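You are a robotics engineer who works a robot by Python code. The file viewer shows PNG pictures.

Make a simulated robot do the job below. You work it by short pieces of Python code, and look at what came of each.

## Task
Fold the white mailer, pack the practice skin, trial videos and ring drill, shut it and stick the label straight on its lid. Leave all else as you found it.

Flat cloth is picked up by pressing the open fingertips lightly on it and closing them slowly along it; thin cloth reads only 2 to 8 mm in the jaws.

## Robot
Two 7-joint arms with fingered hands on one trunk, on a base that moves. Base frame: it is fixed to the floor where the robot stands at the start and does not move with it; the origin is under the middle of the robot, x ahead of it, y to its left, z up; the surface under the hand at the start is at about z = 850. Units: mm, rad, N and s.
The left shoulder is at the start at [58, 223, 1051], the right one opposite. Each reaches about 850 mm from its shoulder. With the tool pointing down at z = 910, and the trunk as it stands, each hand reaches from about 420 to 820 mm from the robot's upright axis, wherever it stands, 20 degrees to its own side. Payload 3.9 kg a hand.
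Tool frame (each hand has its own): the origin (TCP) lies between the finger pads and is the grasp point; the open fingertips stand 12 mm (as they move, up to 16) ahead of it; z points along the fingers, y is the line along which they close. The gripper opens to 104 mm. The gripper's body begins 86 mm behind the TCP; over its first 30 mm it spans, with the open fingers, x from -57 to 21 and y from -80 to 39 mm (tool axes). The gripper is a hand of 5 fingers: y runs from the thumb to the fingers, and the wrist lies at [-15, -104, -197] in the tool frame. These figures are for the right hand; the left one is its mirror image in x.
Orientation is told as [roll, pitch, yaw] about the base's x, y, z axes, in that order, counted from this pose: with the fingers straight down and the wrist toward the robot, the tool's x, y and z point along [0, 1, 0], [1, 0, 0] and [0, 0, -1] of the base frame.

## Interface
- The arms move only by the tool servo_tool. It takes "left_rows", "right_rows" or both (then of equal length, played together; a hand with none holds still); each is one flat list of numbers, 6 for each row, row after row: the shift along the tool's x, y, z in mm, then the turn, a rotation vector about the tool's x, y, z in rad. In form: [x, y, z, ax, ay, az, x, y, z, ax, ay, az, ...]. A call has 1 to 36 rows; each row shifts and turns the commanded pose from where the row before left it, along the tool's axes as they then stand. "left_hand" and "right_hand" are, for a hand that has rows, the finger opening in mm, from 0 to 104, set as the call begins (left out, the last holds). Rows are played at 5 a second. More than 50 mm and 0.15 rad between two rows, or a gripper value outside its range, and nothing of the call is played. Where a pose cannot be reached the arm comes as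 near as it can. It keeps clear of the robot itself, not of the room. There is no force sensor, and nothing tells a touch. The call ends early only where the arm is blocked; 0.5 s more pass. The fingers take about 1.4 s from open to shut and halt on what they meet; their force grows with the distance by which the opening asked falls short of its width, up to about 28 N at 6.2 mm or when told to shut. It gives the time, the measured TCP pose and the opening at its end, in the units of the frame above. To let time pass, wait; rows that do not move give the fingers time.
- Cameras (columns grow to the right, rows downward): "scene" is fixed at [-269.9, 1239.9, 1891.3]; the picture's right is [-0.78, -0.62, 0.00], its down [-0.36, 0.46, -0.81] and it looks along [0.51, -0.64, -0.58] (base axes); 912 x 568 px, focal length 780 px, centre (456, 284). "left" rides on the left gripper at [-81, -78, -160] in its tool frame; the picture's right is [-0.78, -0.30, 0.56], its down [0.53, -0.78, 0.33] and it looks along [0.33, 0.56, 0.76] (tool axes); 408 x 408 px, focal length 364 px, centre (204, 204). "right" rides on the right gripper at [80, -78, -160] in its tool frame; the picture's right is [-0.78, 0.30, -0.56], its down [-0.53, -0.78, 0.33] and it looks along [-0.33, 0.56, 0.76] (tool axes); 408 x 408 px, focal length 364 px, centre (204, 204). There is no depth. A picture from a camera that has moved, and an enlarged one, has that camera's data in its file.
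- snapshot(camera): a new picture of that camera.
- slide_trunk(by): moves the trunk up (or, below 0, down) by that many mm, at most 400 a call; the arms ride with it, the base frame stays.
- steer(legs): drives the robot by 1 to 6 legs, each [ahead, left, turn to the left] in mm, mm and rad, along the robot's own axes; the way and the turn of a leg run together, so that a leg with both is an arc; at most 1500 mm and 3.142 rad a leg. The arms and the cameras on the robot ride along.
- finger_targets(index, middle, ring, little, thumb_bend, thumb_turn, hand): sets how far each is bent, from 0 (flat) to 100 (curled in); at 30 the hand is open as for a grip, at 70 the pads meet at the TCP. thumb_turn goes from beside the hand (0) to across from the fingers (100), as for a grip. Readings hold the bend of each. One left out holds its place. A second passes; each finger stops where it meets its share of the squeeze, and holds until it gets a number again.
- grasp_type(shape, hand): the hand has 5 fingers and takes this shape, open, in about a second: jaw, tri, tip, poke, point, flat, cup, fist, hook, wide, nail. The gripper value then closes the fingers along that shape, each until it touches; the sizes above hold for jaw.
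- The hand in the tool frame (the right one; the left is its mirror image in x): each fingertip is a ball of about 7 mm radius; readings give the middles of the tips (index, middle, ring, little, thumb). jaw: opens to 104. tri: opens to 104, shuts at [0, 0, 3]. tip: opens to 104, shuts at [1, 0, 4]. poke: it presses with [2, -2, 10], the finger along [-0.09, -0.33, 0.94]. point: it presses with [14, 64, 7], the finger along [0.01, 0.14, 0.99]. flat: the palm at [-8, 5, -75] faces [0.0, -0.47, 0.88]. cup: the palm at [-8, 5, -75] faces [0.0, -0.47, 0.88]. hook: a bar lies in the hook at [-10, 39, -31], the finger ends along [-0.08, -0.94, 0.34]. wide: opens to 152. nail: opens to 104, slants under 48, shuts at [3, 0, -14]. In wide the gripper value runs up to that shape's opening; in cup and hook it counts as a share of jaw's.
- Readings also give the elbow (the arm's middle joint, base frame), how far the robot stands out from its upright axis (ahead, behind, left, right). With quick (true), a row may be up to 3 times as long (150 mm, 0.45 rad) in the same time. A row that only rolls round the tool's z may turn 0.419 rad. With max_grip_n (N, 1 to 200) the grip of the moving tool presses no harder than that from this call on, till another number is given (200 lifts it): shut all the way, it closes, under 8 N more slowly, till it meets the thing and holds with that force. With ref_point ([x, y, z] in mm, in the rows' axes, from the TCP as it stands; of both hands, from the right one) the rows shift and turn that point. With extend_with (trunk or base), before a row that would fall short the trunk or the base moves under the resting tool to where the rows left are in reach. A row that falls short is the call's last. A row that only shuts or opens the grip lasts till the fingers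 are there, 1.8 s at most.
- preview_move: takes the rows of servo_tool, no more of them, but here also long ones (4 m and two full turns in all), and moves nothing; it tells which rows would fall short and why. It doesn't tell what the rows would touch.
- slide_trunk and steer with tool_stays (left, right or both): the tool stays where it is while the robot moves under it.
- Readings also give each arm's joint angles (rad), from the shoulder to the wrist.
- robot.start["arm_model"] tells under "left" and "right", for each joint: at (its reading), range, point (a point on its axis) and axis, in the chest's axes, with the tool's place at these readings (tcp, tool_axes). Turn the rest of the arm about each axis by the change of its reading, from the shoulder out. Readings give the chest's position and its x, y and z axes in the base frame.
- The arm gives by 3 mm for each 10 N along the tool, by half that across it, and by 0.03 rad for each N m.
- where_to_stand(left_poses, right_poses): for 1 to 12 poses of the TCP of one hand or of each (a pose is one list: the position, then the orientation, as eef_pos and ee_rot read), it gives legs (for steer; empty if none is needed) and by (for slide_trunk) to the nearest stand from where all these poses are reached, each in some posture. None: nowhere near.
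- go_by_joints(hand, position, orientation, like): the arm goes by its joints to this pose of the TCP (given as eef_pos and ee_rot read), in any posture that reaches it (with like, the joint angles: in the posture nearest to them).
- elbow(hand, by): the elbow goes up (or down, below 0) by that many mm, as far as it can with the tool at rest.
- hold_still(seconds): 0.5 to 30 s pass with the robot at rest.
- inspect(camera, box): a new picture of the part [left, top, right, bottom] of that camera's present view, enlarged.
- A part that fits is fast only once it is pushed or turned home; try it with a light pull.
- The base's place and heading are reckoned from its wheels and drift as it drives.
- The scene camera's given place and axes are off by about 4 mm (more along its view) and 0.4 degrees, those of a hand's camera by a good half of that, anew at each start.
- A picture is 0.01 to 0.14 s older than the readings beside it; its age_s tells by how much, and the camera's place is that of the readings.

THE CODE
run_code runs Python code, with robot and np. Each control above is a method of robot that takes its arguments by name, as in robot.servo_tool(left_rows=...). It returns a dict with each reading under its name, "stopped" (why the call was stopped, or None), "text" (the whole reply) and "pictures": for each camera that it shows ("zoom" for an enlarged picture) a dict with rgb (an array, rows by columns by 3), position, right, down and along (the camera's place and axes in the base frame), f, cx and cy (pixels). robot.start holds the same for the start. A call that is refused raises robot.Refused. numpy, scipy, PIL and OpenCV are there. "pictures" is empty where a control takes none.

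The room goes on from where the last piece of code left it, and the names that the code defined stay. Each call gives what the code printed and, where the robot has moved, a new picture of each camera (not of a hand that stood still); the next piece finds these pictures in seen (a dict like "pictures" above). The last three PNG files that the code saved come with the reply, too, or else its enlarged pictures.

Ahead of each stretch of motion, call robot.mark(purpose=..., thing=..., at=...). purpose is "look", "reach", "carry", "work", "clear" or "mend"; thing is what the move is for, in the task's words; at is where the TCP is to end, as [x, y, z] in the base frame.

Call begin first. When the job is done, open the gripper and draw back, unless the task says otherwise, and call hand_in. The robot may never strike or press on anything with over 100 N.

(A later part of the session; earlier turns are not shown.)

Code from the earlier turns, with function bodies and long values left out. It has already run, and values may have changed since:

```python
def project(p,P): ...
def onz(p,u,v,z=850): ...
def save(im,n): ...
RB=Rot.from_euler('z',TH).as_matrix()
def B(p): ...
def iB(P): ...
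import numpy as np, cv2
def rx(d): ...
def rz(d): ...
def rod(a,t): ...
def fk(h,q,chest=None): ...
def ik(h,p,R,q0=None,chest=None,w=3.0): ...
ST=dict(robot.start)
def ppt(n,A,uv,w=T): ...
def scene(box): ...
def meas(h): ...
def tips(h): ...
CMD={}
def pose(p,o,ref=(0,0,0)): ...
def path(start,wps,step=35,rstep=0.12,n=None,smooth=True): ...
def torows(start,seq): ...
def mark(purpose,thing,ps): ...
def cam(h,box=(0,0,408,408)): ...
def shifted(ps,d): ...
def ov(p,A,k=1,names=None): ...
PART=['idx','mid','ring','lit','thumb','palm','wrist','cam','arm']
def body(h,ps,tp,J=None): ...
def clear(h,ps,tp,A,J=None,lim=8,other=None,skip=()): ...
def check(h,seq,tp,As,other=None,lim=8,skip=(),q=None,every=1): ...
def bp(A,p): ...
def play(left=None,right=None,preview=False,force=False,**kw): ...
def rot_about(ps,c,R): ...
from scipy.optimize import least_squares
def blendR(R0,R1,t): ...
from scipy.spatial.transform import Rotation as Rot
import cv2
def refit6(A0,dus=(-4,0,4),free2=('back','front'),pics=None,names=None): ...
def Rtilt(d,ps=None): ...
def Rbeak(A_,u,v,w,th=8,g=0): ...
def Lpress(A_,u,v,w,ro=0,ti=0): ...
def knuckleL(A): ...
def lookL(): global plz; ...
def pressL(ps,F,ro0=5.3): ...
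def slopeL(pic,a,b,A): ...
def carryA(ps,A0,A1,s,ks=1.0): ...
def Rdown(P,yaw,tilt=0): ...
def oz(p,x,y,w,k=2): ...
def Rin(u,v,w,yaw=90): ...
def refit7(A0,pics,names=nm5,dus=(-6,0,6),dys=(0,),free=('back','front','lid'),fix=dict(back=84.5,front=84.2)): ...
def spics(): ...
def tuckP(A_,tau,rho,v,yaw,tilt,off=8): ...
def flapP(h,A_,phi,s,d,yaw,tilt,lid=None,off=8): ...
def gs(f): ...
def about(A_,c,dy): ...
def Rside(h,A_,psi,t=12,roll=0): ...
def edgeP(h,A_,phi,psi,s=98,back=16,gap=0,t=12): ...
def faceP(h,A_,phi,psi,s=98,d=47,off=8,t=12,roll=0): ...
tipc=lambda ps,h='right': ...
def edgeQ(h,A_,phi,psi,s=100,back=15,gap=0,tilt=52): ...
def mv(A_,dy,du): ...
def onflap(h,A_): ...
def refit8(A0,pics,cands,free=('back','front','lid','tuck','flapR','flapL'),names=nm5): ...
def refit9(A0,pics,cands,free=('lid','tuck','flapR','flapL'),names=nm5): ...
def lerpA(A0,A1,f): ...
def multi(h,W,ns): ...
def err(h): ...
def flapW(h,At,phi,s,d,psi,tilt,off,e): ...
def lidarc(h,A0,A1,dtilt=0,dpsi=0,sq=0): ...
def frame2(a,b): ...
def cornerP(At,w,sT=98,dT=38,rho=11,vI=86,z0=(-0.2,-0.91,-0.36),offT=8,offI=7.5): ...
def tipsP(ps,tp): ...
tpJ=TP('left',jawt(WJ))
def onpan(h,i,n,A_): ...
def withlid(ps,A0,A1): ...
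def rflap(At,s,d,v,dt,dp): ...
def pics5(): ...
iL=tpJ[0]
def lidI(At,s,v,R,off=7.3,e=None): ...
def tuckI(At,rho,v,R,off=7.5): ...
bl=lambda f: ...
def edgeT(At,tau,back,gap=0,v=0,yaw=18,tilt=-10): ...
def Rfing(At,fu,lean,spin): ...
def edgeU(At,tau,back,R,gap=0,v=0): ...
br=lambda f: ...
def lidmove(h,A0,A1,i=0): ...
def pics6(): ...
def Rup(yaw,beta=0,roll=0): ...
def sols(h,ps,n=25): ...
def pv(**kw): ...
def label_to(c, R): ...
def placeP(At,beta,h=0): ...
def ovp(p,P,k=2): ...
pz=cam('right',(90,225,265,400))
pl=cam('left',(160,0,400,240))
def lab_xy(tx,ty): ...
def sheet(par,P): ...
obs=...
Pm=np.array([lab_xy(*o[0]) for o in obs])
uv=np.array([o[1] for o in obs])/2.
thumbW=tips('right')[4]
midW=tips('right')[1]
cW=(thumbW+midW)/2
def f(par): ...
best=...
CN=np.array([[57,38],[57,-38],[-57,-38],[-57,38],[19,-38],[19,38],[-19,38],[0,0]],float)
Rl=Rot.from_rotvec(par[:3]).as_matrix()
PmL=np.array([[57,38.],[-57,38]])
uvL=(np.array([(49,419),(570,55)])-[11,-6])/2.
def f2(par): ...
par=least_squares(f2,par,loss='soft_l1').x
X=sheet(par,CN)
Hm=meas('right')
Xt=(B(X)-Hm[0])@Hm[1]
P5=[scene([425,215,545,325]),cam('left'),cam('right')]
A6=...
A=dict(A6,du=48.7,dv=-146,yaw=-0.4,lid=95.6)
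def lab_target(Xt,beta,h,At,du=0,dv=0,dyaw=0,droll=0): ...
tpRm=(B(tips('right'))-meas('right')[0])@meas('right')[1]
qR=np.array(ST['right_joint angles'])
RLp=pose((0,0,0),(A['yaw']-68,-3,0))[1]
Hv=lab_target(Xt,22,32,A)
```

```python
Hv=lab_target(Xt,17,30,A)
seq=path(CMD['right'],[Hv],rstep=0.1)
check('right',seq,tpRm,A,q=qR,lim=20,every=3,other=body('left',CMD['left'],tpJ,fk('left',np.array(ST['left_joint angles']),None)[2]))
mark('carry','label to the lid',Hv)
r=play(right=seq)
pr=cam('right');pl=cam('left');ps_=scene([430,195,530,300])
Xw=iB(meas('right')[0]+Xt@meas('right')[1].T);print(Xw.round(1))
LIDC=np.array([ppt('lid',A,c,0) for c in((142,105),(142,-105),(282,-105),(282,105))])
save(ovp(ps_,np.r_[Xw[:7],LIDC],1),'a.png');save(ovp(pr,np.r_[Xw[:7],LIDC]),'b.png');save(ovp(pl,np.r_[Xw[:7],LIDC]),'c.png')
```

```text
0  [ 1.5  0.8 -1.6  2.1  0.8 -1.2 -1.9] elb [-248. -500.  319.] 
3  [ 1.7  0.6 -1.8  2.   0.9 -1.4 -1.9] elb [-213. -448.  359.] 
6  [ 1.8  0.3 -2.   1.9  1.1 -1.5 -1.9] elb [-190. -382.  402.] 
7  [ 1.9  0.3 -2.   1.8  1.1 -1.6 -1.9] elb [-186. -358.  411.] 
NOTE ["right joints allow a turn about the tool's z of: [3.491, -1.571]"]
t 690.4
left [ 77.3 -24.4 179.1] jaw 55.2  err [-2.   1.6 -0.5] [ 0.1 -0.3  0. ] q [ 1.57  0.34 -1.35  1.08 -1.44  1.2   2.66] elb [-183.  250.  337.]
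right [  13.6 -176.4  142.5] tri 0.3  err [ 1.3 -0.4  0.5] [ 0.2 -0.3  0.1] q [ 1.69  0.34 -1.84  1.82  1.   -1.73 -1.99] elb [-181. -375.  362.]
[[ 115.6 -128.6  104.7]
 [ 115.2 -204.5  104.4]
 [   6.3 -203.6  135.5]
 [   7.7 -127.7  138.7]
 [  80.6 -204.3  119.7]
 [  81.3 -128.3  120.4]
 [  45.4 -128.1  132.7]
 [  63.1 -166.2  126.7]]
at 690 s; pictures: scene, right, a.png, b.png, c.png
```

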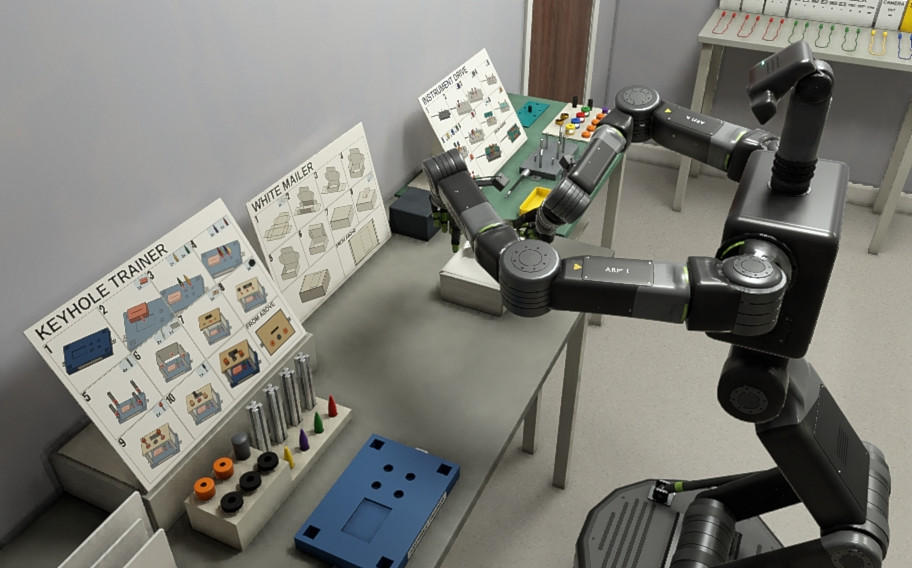

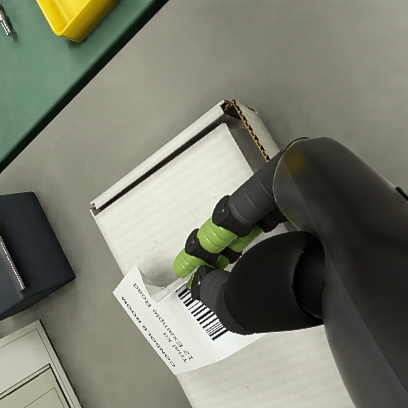

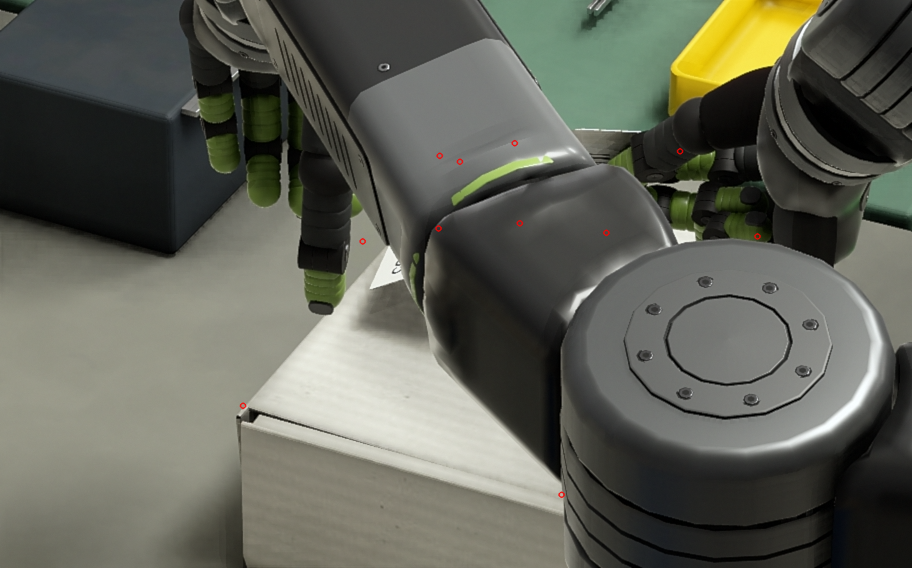

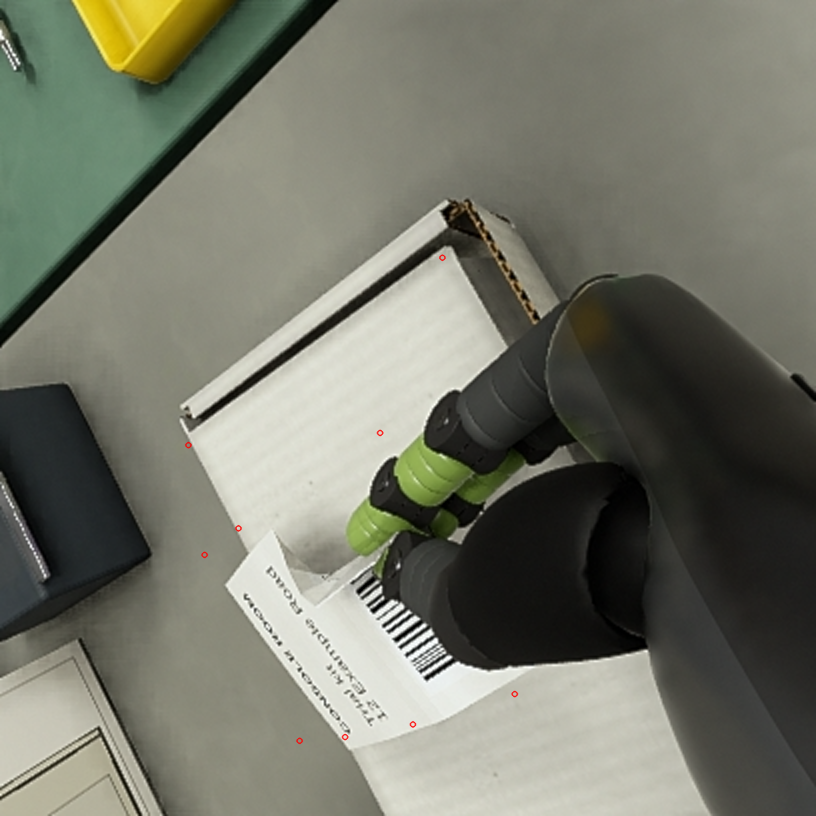

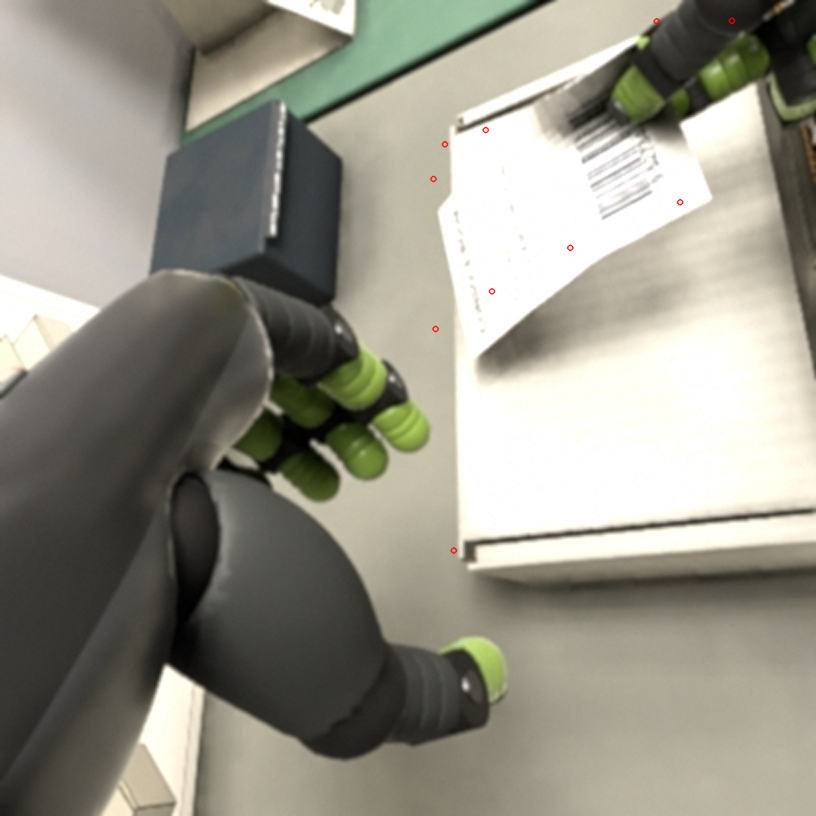

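```python
pr2=cam('right',(80,190,280,390));pl2=cam('left',(200,30,380,210));pl3=cam('left',(208,30,408,300));ps2=scene([455,235,490,262])
up=lambda p,k=2: cv2.resize(p['rgb'],None,fx=k,fy=k,interpolation=cv2.INTER_CUBIC)
save(up(pr2),'a.png');save(up(pl2),'b.png');save(ps2['rgb'],'c.png')
def tri3(obs):
    M=np.zeros((3,3));b=np.zeros(3)
    for p,(x,y) in obs:
        d=p['along']+p['right']*(x-p['cx'])/p['f']+p['down']*(y-p['cy'])/p['f'];d/=np.linalg.norm(d);Q=np.eye(3)-np.outer(d,d);M+=Q;b+=Q@p['position']
    P=np.linalg.solve(M,b);return iB(P).round(1),[np.round(project(p,P[None])[0]-xy,1).tolist() for p,xy in obs]
oR_=np.array([5,-12.]);oL_=np.array([11,-8.])
print('FL',tri3([(pr,(np.array([351,750])-oR_)/2),(pl,(np.array([477,357])-oL_)/2),(ps_,(371,289))]))
print('FR',tri3([(pr,(np.array([226,586])-oR_)/2),(pl,(np.array([438,210])-oL_)/2)]))
print('raw FL',tri3([(pr,(np.array([351,750]))/2),(pl,(np.array([477,357]))/2),(ps_,(371,289))]))
print('raw FR',tri3([(pr,(np.array([226,586]))/2),(pl,(np.array([438,210]))/2)]))
print('raw lid BR',tri3([(pr,(np.array([190,431]))/2),(pl,(np.array([455,133]))/2)]),LIDC.round(1))
```

```text
FL (array([ 106.2, -113. ,   95.5]), [[2.8, -1.6], [0.6, 0.2], [-3.9, -5.0]])
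FR (array([ 120.9, -187.6,  101.4]), [[0.1, 0.0], [-0.1, -0.0]])
raw FL (array([ 104.7, -115.8,   92.9]), [[1.8, -1.7], [-1.9, 1.7], [2.4, -2.3]])
raw FR (array([ 115.8, -190.4,  100.9]), [[0.6, -0.1], [-0.5, -0.2]])
raw lid BR (array([ 120.2, -255.5,   73.9]), [[0.7, -0.1], [-0.5, -0.2]]) [[ 127.8  -41.5   72.8]
 [ 126.3 -251.5   72.8]
 [ -13.7 -250.6   72.7]
 [ -12.2  -40.6   72.7]]
at 690 s; pictures: a.png, b.png, c.png
```

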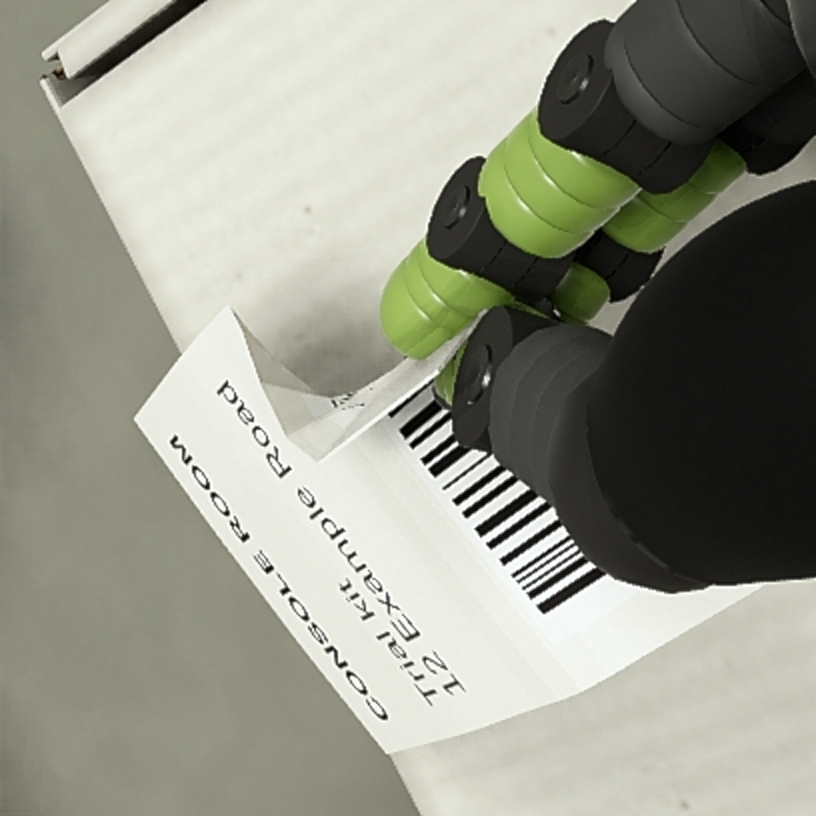

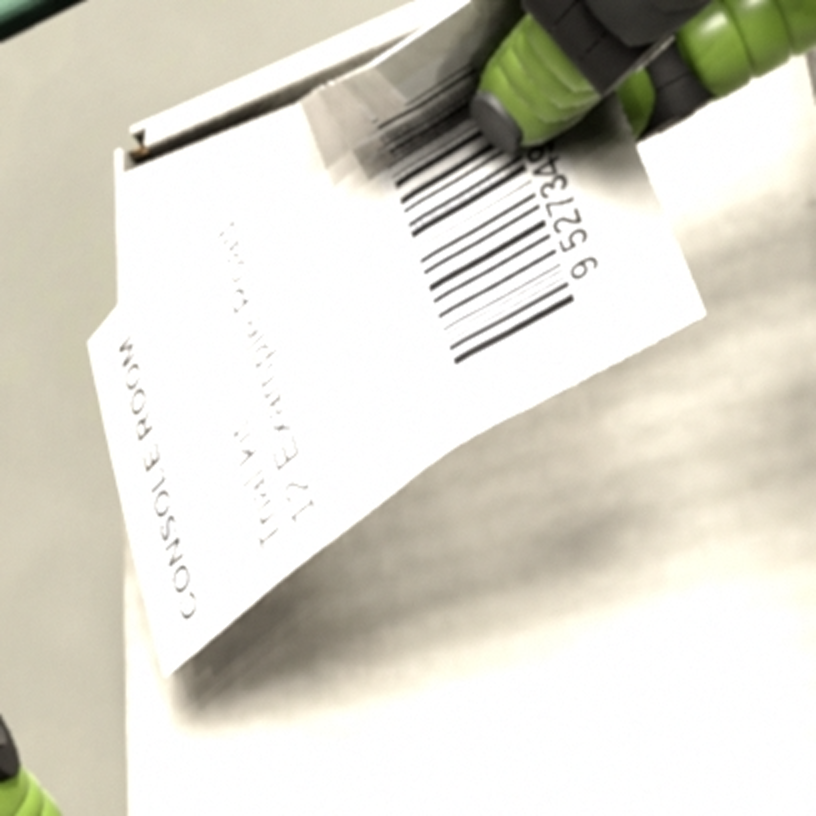

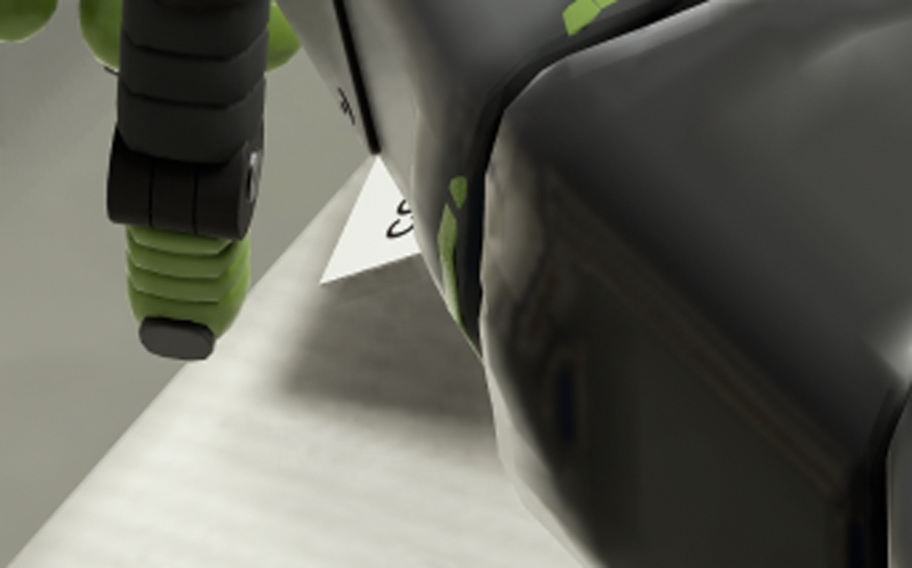

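```python
nb=['lid','back','front','sideL','sideR','bottom','ridgeL','ridgeR']
for nme,pp in (('left',[pl,pl3]),('right',[pr]),('scene',[scene([425,215,545,325])])):
    print(nme,end=' ');t=refit8(A,pp,[dict(A,du=A['du']+a,dv=A['dv']+b) for a,b in((0,0),(-3,-3),(-3,0),(0,-3))],free=(),names=nb)
print([iB(onz(pl,x/2,y/2,850+73.5)).round(1) for x,y in((451,128),(461,560),(470,544),(755,86))])
print([iB(onz(pr,x/2,y/2,850+73.5)).round(1) for x,y in((181,421),(384,815),(190,431),(451,247),(506,345))])
save(up(pl3),'a.png')
```

```text
left {'du': 47.0, 'dv': -149.1, 'yaw': -0.8} n 46 inl 38 med 0.31
right {'du': 49.5, 'dv': -149.7, 'yaw': -1.4} n 23 inl 21 med 0.23
scene {'du': 46.8, 'dv': -143.6, 'yaw': -1.5} n 21 inl 20 med 0.21
[array([ 122.1, -259.6,   73.5]), array([124.1, -37.2,  73.5]), array([119.6, -43.4,  73.5]), array([ -16.9, -213.1,   73.5])]
[array([ 123. , -261.8,   73.5]), array([125.3, -80.9,  73.5]), array([ 121.2, -255.9,   73.5]), array([ -18.5, -251.5,   73.5]), array([ -17.5, -213.1,   73.5])]
at 690 s; pictures: a.png
```

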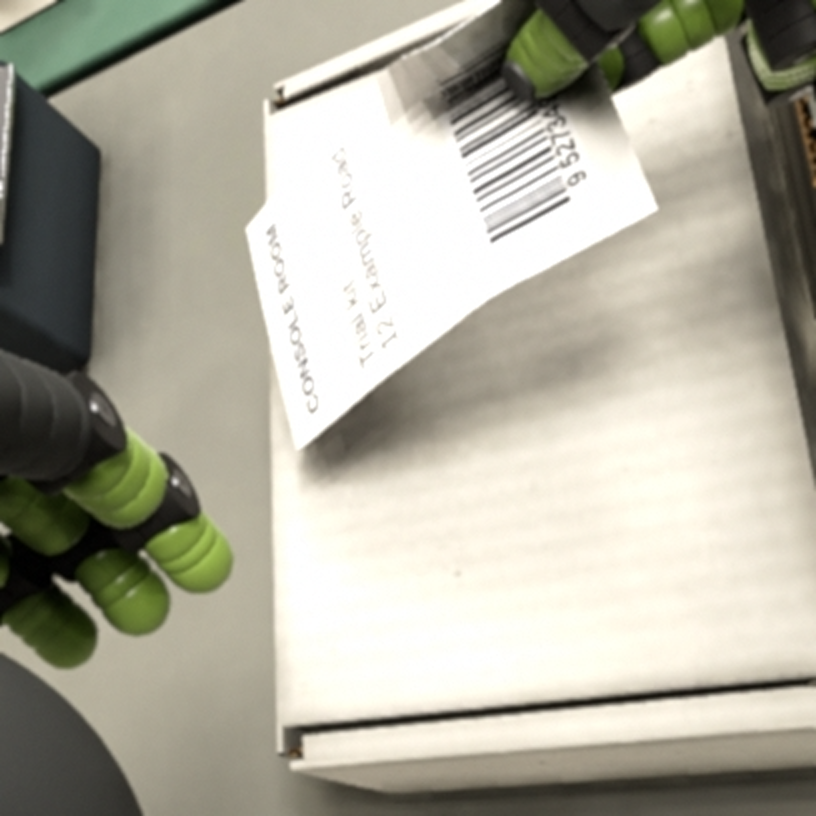

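```python
VD=rz(-0.7)@np.array([0,1.,0]);FT=np.array([110.2,-169.5,73.5])
def square(FL,FR,h,k=1.0):
    FL,FR=np.array(FL,float),np.array(FR,float);d=(FL-FR)/np.linalg.norm(FL-FR);ax=np.cross(d,VD);ang=np.arcsin(np.linalg.norm(ax))
    Q=Rot.from_rotvec(ax/np.linalg.norm(ax)*ang*k).as_matrix();m=(FL+FR)/2;print('turn',np.degrees(ax/np.linalg.norm(ax)*ang).round(1),'shift',(FT+[0,0,h]-m).round(1))
    return shifted(rot_about(CMD['right'],m,Q),FT+[0,0,h]-m)
FLr=tri3([(pr2,(387/2,753/2)),(pl2,(168/2,675/2))]);FRr=tri3([(pr2,(134/2,419/2)),(pl2,(87/2,343/2))]);print(FLr,FRr)
H2=square(FLr[0],FRr[0],11)
print(iB(H2[0]).round(),clear('right',shifted(H2,(0,0,-12)),tpRm,A,None,20))
mark('carry','label to the lid',H2)
r=play(right=path(CMD['right'],[H2],n=5))
pr2=cam('right',(80,200,280,400));pl2=cam('left',(200,20,380,200));pr=cam('right');pl=cam('left')
save(up(pr2),'a.png');save(up(pl2),'b.png');save(scene([455,225,500,262])['rgb'],'c.png')
```

```text
(array([ 103.9, -116.2,   95.4]), [[2.5, -0.4], [-2.4, -0.9]]) (array([ 116.4, -190.6,   99.9]), [[2.0, -0.3], [-1.8, -0.8]])
turn [  3.4  -0.  -10.2] shift [  0.  -16.1 -13.2]
[  10. -177.  128.] ['mid-front:10', 'mid-lid:14', 'mid-tuck:14']
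NOTE ["right joints allow a turn about the tool's z of: [4.189, -1.745]"]
t 691.8
left [ 77.3 -24.3 179.1] jaw 55.2  err [-2.   1.7 -0.5] [ 0.1 -0.3  0. ] q [ 1.57  0.34 -1.35  1.08 -1.44  1.2   2.66] elb [-183.  250.  337.]
right [  12.1 -174.2  127.5] tri 0.3  err [ 2.5  2.9 -0.4] [0.2 0.  0.3] q [ 1.64  0.29 -1.8   1.72  1.04 -1.78 -1.86] elb [-177. -360.  345.]
at 692 s; pictures: scene, right, a.png, b.png, c.png
```

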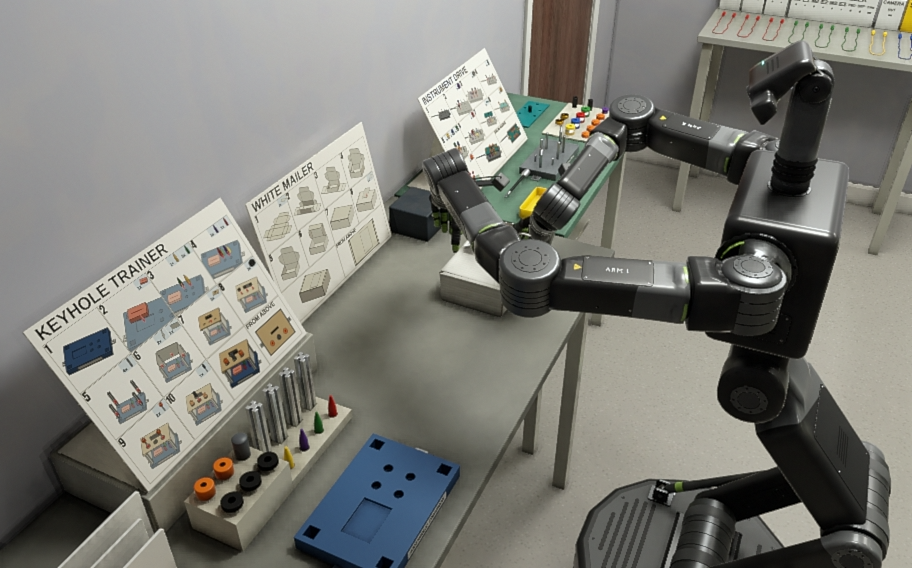

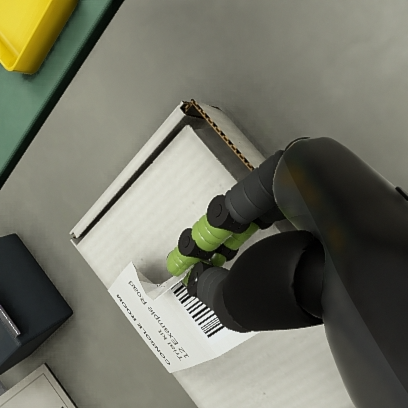

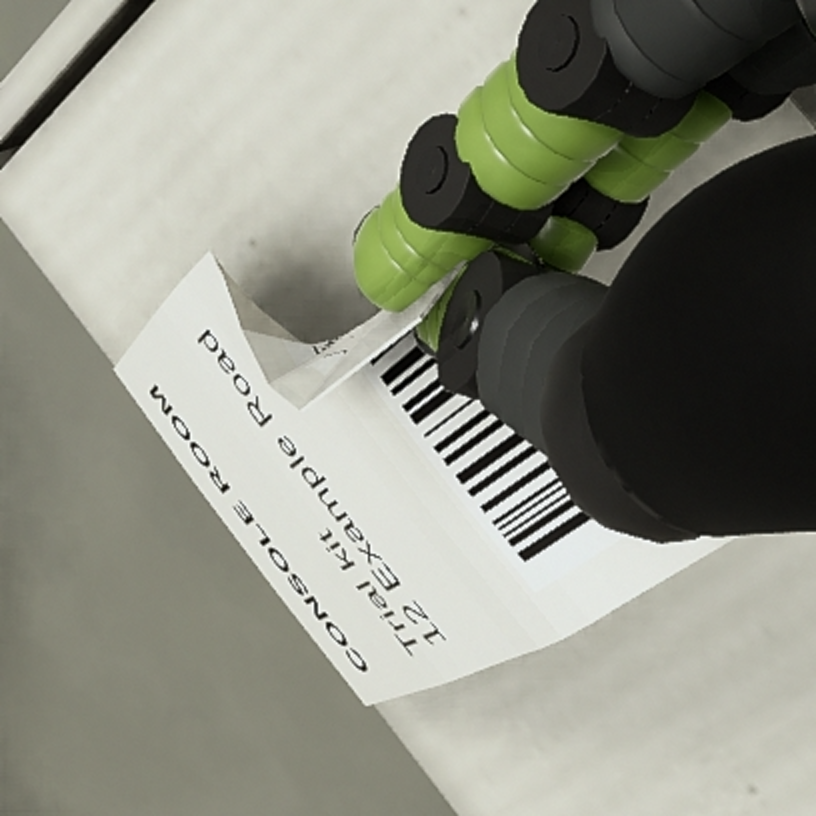

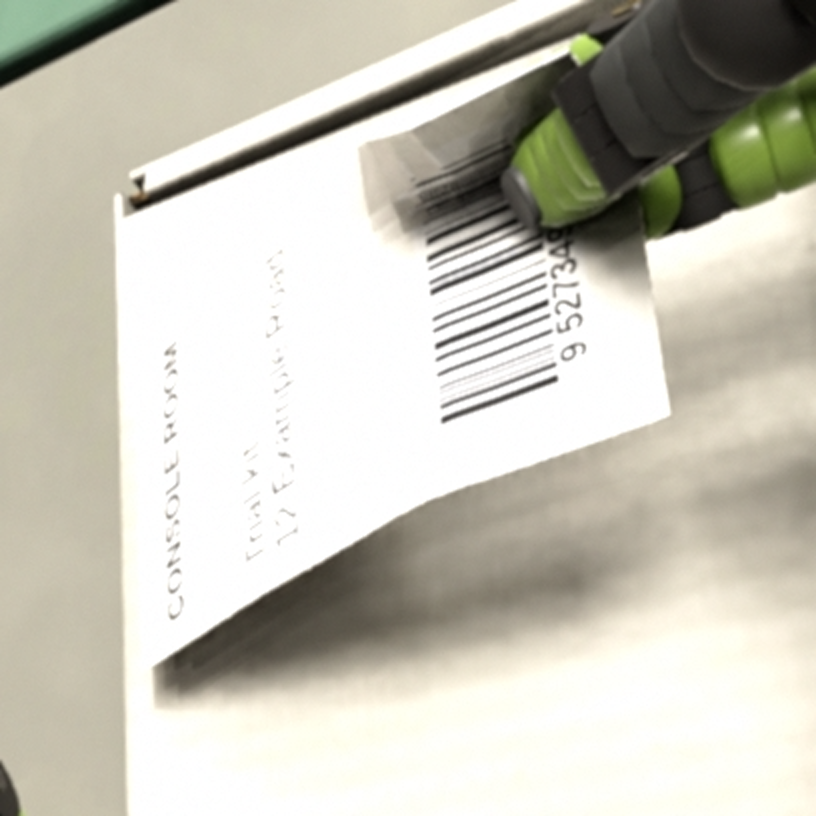

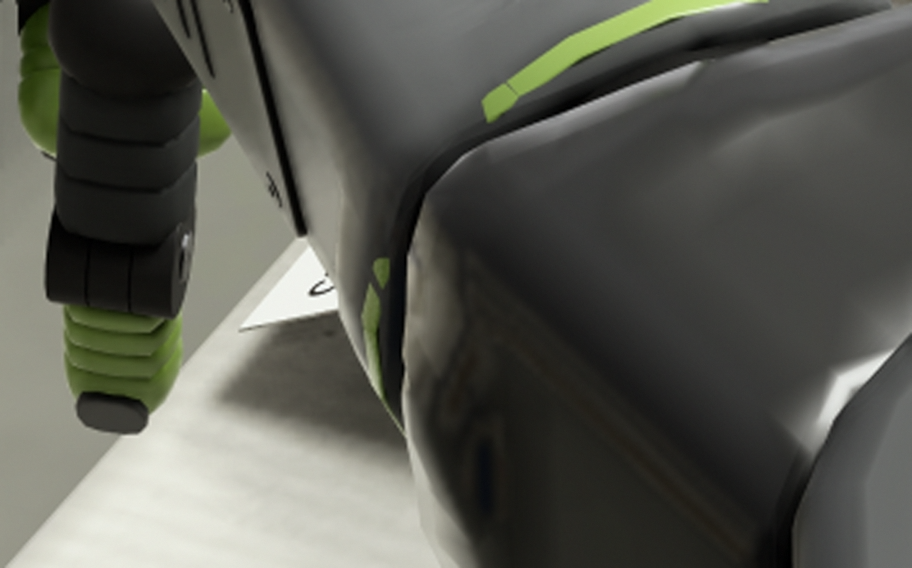

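```python
sc_=scene([455,225,500,262])
print('FL',tri3([(pr2,(368/2,706/2)),(pl2,(152/2,666/2))]),tri3([(pr2,(368/2,706/2)),(pl2,(152/2,666/2)),(sc_,(239,329))]))
print('M',tri3([(pr2,(164/2,386/2)),(pl2,(180/2,343/2))]),'C',tri3([(pr2,(365/2,672/2)),(pl2,(177/2,620/2))]))
print('bar TL',tri3([(pr2,(526/2,562/2)),(pl2,(442/2,423/2))]))
print('FR on w=85',iB(onz(pr2,114/2,371/2,850+85)).round(1),'FL on 85',iB(onz(pr2,368/2,706/2,850+85)).round(1))
print('lid back edge',[iB(onz(pr2,x/2,y/2,850+73.5)).round(1) for x,y in((0,217),(457,815))],[iB(onz(pl2,x/2,y/2,850+73.5)).round(1) for x,y in((115,200),(128,815))])
print(tips('right').round(1))
qL=np.array(ST['left_joint angles']);JR=fk('right',np.array(ST['right_joint angles']),None)[2]
for psi in (75,68,60):
    R=pose((0,0,0),(-psi,-4,0))[1];ps=pose((88,-170,81),R,iL);q,e,J=ik('left',ps[0],ps[1],qL)
    oL=body('left',ps,tpJ,J);XR=body('right',shifted(CMD['right'],(3,0,-14)),tpRm,JR);D=np.linalg.norm(XR[:,None,:3]-oL[None,:,:3],axis=2)-XR[:,None,3]-oL[None,:,3];i,j=np.unravel_index(D.argmin(),D.shape)
    print(psi,round(e),q.round(2),tipsP(ps,tpJ).round().tolist(),PART[int(XR[i,4])],PART[int(oL[j,4])],D.min().round(),pv(left_rows=torows(CMD['left'],path(CMD['left'],[ps]))))
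```

```text
FL (array([ 109.9, -131.6,   88.2]), [[1.0, -0.3], [-0.9, -0.3]]) (array([ 113.1, -131.7,   85.2]), [[-0.7, -1.6], [-4.4, 4.2], [14.5, 1.6]])
M (array([  97.8, -197.6,   92.9]), [[-0.6, 0.2], [0.5, 0.3]]) C (array([ 102. , -137.3,   92.1]), [[0.6, -0.2], [-0.5, -0.2]])
bar TL (array([  39.8, -141.3,  120.3]), [[-0.3, 0.1], [0.3, 0.2]])
FR on w=85 [ 112.3 -207.    85. ] FL on 85 [ 113.5 -131.1   85. ]
lid back edge [array([ 122.4, -247.3,   73.5]), array([ 124. , -103.3,   73.5])] [array([ 122.2, -259.4,   73.5]), array([ 123.9, -108.5,   73.5])]
[[  15.1 -182.9  131.1]
 [  15.3 -170.   116.9]
 [ -44.9 -137.9  144.2]
 [ -49.1 -124.9  141.6]
 [  13.9 -173.3  127.5]]
75 0 [ 1.49 -0.04 -1.47  0.64 -1.34  1.09  2.4 ] [[88.0, -170.0, 81.0], [104.0, -166.0, 81.0], [121.0, -163.0, 85.0], [136.0, -159.0, 101.0], [76.0, -100.0, 87.0]] wrist cam 27.0 every row is in reach
68 0 [ 1.5   0.02 -1.53  0.79 -1.4   1.01  2.63] [[88.0, -170.0, 81.0], [104.0, -164.0, 81.0], [120.0, -159.0, 85.0], [134.0, -154.0, 101.0], [67.0, -102.0, 87.0]] wrist cam 18.0 every row is in reach
60 0 [ 1.39  0.05 -1.29  0.91 -1.76  1.09  2.88] [[88.0, -170.0, 81.0], [103.0, -161.0, 81.0], [118.0, -154.0, 85.0], [132.0, -147.0, 101.0], [58.0, -106.0, 87.0]] wrist cam 13.0 every row is in reach
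at 692 s; pictures: scene, 2351_zoom.png
```

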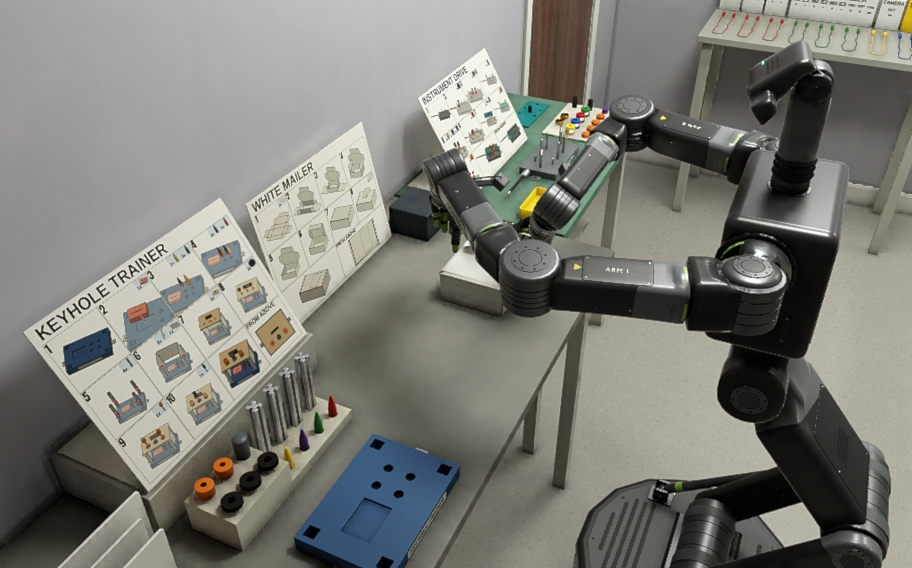

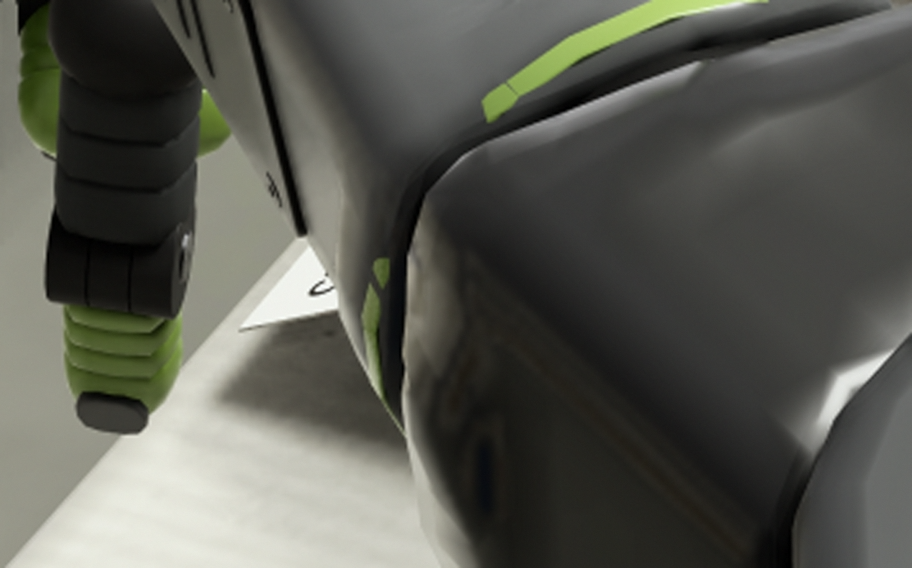

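```python
R1=shifted(CMD['right'],(-2.5,0,-14))
RLp=pose((0,0,0),(-77,-4,0))[1];eL=np.array([-2,0.5,-1.])
Lh=pose(np.array([90,-168,106.])-eL,RLp,iL)
sL=path(CMD['left'],[pose((101,-120,128),blendR(CMD['left'][1],RLp,0.8),iL),Lh],n=8)
sR=path(CMD['right'],[R1],n=5);sR+=[R1]*3
q=qL
for a,b in zip(sL,sR):
    q,e,J=ik('left',a[0],a[1],q);oL=body('left',a,tpJ,J);XR=body('right',b,tpRm,JR);D=np.linalg.norm(XR[:,None,:3]-oL[None,:,:3],axis=2)-XR[:,None,3]-oL[None,:,3];print(round(e),round(q[3],2),D.min().round(),end=' | ')
mark('carry','label: far edge onto the lid',R1)
r=play(left=sL,right=sR)
pr2=cam('right',(80,200,280,400));pl2=cam('left',(110,60,360,310))
print(tips('left').round(1))
save(up(pr2),'a.png');save(up(pl2),'b.png');save(scene([445,215,510,275])['rgb'],'c.png')
```

```text
0 0.97 70.0 | 0 0.89 68.0 | 0 0.8 67.0 | 0 0.73 63.0 | 0 0.68 58.0 | 0 0.64 52.0 | 0 0.6 47.0 | 0 0.56 43.0 | NOTE ["left joints allow a turn about the tool's z of: [0.0, -0.349]", "right joints allow a turn about the tool's z of: [4.189, -1.571]"]
t 694.0
left [  89.4 -132.6  114. ] jaw 55.2  err [-0.7  0.9 -0.2] [ 0.  -0.2 -0. ] q [ 1.52 -0.05 -1.42  0.61 -1.35  1.16  2.36] elb [-175.  125.  316.]
right [  10.3 -174.4  113.9] tri 0.3  err [3.2 2.7 0. ] [0.2 0.  0.3] q [ 1.61  0.29 -1.82  1.73  1.02 -1.76 -1.84] elb [-179. -359.  340.]
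[[  92.3 -167.6  107.9]
 [ 108.7 -163.5  107.5]
 [ 123.7 -159.9  110.7]
 [ 139.8 -159.9  124.1]
 [  80.9  -97.3  113.6]]
at 694 s; pictures: scene, right, left, a.png, b.png, c.png
```

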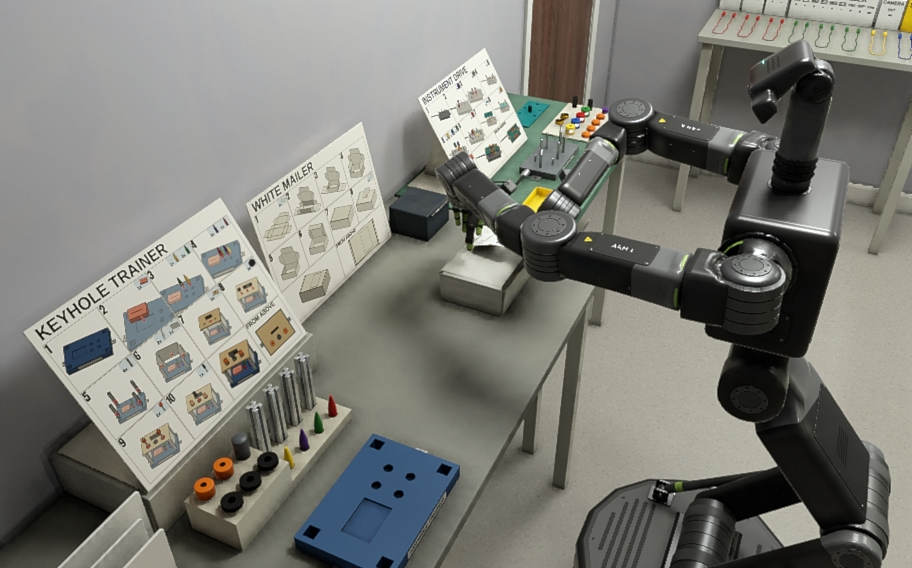

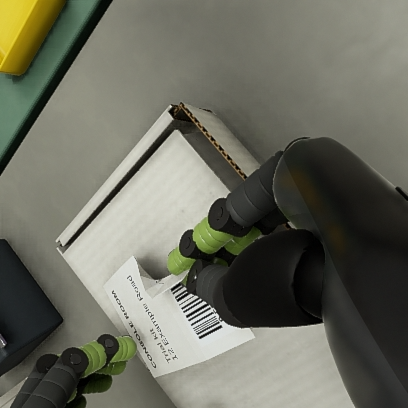

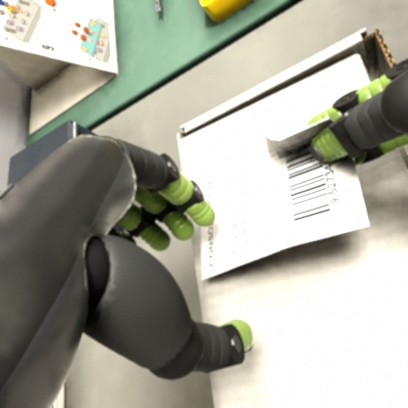

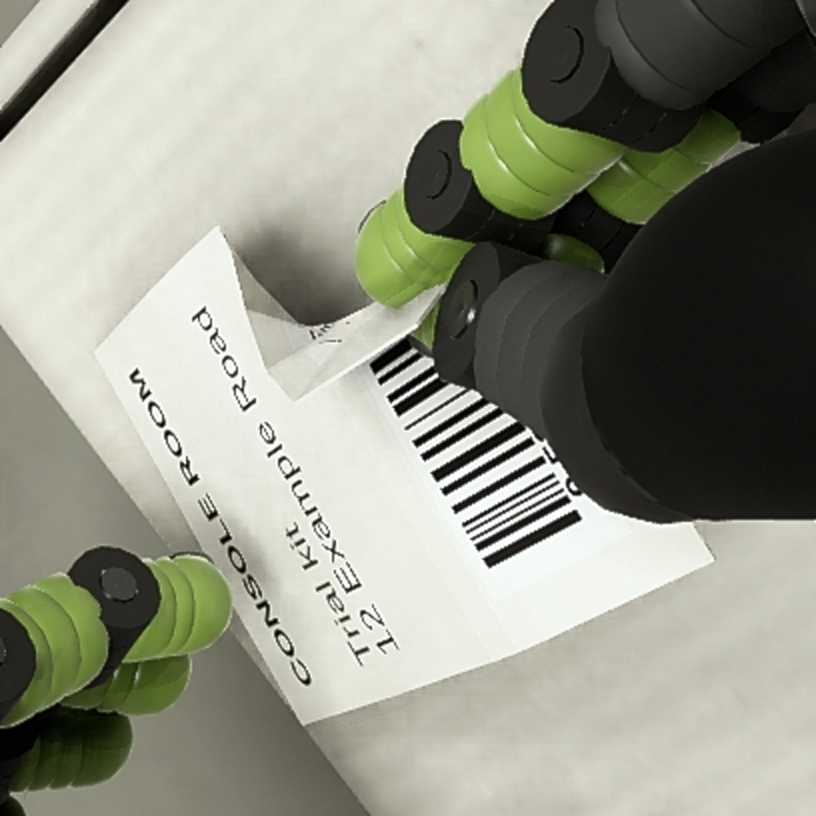

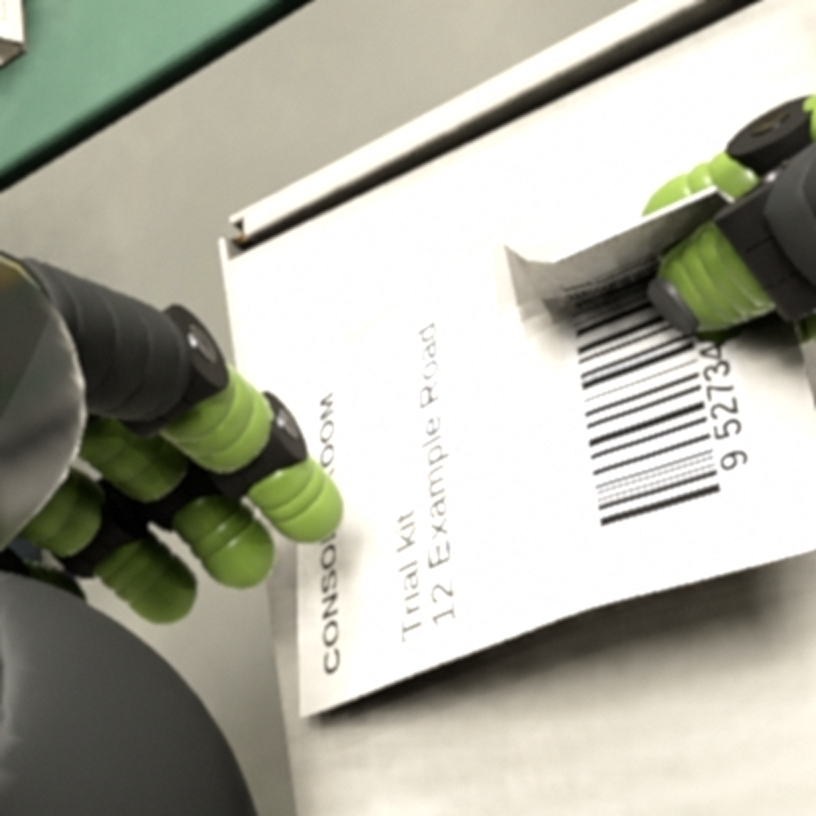

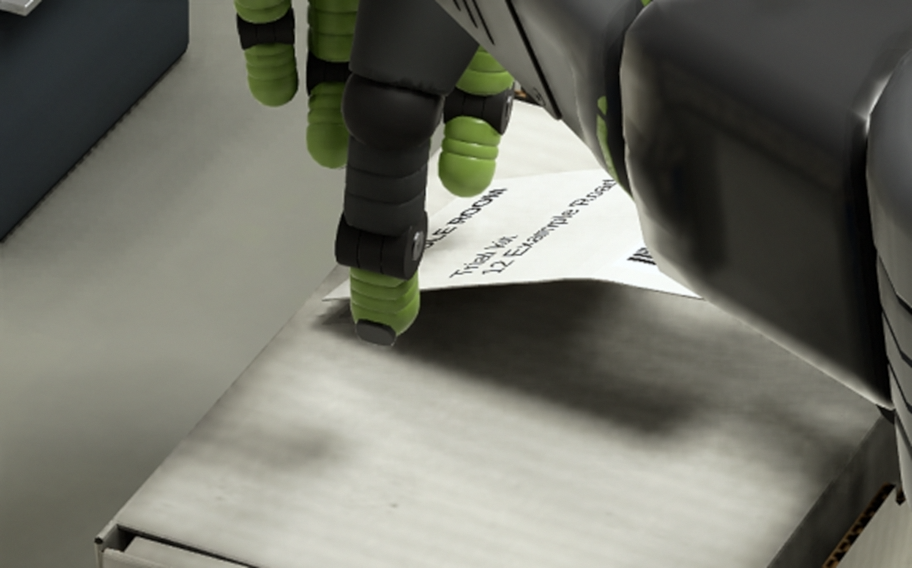

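```python
sc_=scene([445,215,510,275])
print('FL',tri3([(pr2,(304/2,724/2)),(pl2,(301/2,716/2))]),tri3([(pr2,(304/2,724/2)),(pl2,(301/2,716/2)),(sc_,(322,299))]))
print('M',tri3([(pr2,(140/2,370/2)),(pl2,(333/2,394/2))]),'C',tri3([(pr2,(303/2,685/2)),(pl2,(331/2,673/2))]))
print('bar TL',tri3([(pr2,(488/2,568/2)),(pl2,(604/2,525/2))]),'bar BL',tri3([(pr2,(581/2,521/2)),(pl2,(719/2,491/2))]))
print('d',tri3([(pr2,(207/2,309/2)),(pl2,(434/2,324/2))]),'1',tri3([(pr2,(397/2,646/2)),(pl2,(453/2,622/2))]))
for w in (74,77,80): print(w,'FR',iB(onz(pr2,95/2,353/2,850+w)).round(1),'FL',iB(onz(pr2,304/2,724/2,850+w)).round(1))
print('lid back edge',[iB(onz(pr2,x/2,y/2,850+73.5)).round(1) for x,y in((0,325),(369,815))],[iB(onz(pl2,x/2,y/2,850+73.5)).round(1) for x,y in((220,242),(297,815))])
print(tips('right').round(1))
save(sc_['rgb'],'c.png')
```

```text
FL (array([ 115.6, -138.7,   79.3]), [[0.9, -0.1], [-0.7, -0.4]]) (array([ 117.4, -138.8,   78.4]), [[-0.8, 0.3], [-3.1, 0.8], [5.6, 4.8]])
M (array([  97. , -204.6,   77.4]), [[1.6, -0.2], [-1.1, -0.7]]) C (array([ 105.6, -144.5,   83.1]), [[2.5, -0.2], [-1.9, -1.1]])
bar TL (array([  40.1, -146.1,  107.7]), [[1.9, -0.0], [-1.5, -0.9]]) bar BL (array([  21.9, -144.4,  109.8]), [[1.0, -0.0], [-0.8, -0.4]])
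d (array([  66.2, -202.5,   89.7]), [[1.1, -0.1], [-0.7, -0.5]]) 1 (array([  73.2, -142.7,   95.1]), [[1.7, -0.1], [-1.3, -0.8]])
74 FR [ 106.9 -213.6   74. ] FL [ 121.6 -137.9   74. ]
77 FR [ 103.9 -213.    77. ] FL [ 118.4 -138.5   77. ]
80 FR [ 101.  -212.5   80. ] FL [ 115.2 -139.    80. ]
lid back edge [array([ 122. , -230.5,   73.5]), array([ 122.9, -118.2,   73.5])] [array([ 121.4, -258.9,   73.5]), array([ 123.1, -121.2,   73.5])]
[[  13.6 -183.3  115.9]
 [  13.2 -169.6  105. ]
 [ -46.7 -138.1  130.6]
 [ -50.8 -125.1  128. ]
 [  12.2 -174.1  113.7]]
at 694 s; pictures: c.png
```

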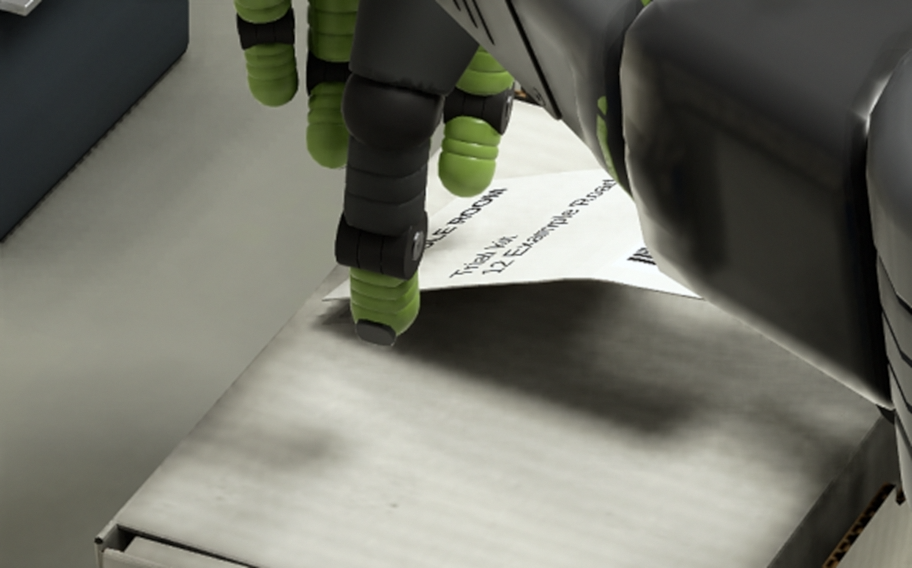

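```python
FRw=np.array([107,-213.6,74.])
R2=rot_about(CMD['right'],FRw,rz(6.0))
print((iB(R2[0])-iB(CMD['right'][0])).round(1),clear('right',R2,tpRm,A,None,15))
mark('work','label: square it to the lid',R2)
r=play(right=path(CMD['right'],[R2],n=4))
pr2=cam('right',(80,200,280,400));pl2=cam('left',(110,60,360,310));sc_=scene([445,215,510,275])
save(up(pr2),'a.png');save(up(pl2),'b.png');save(sc_['rgb'],'c.png')
```

```text
[ -3.3 -10.6   0. ] ['mid-front:9', 'mid-lid:13', 'mid-tuck:13']
NOTE ["right joints allow a turn about the tool's z of: [3.491, -1.571]"]
t 695.8
left [  89.3 -132.9  114. ] jaw 55.2  err [-0.8  0.6 -0.2] [ 0.  -0.2 -0. ] q [ 1.52 -0.05 -1.42  0.61 -1.35  1.16  2.36] elb [-175.  125.  316.]
right [   6.8 -186.3  112.5] tri 0.3  err [ 3.   1.4 -1.4] [-0.1  0.1  0.2] q [ 1.63  0.36 -1.84  1.82  0.98 -1.71 -1.9 ] elb [-188. -383.  344.]
at 696 s; pictures: scene, right, a.png, b.png, c.png
```

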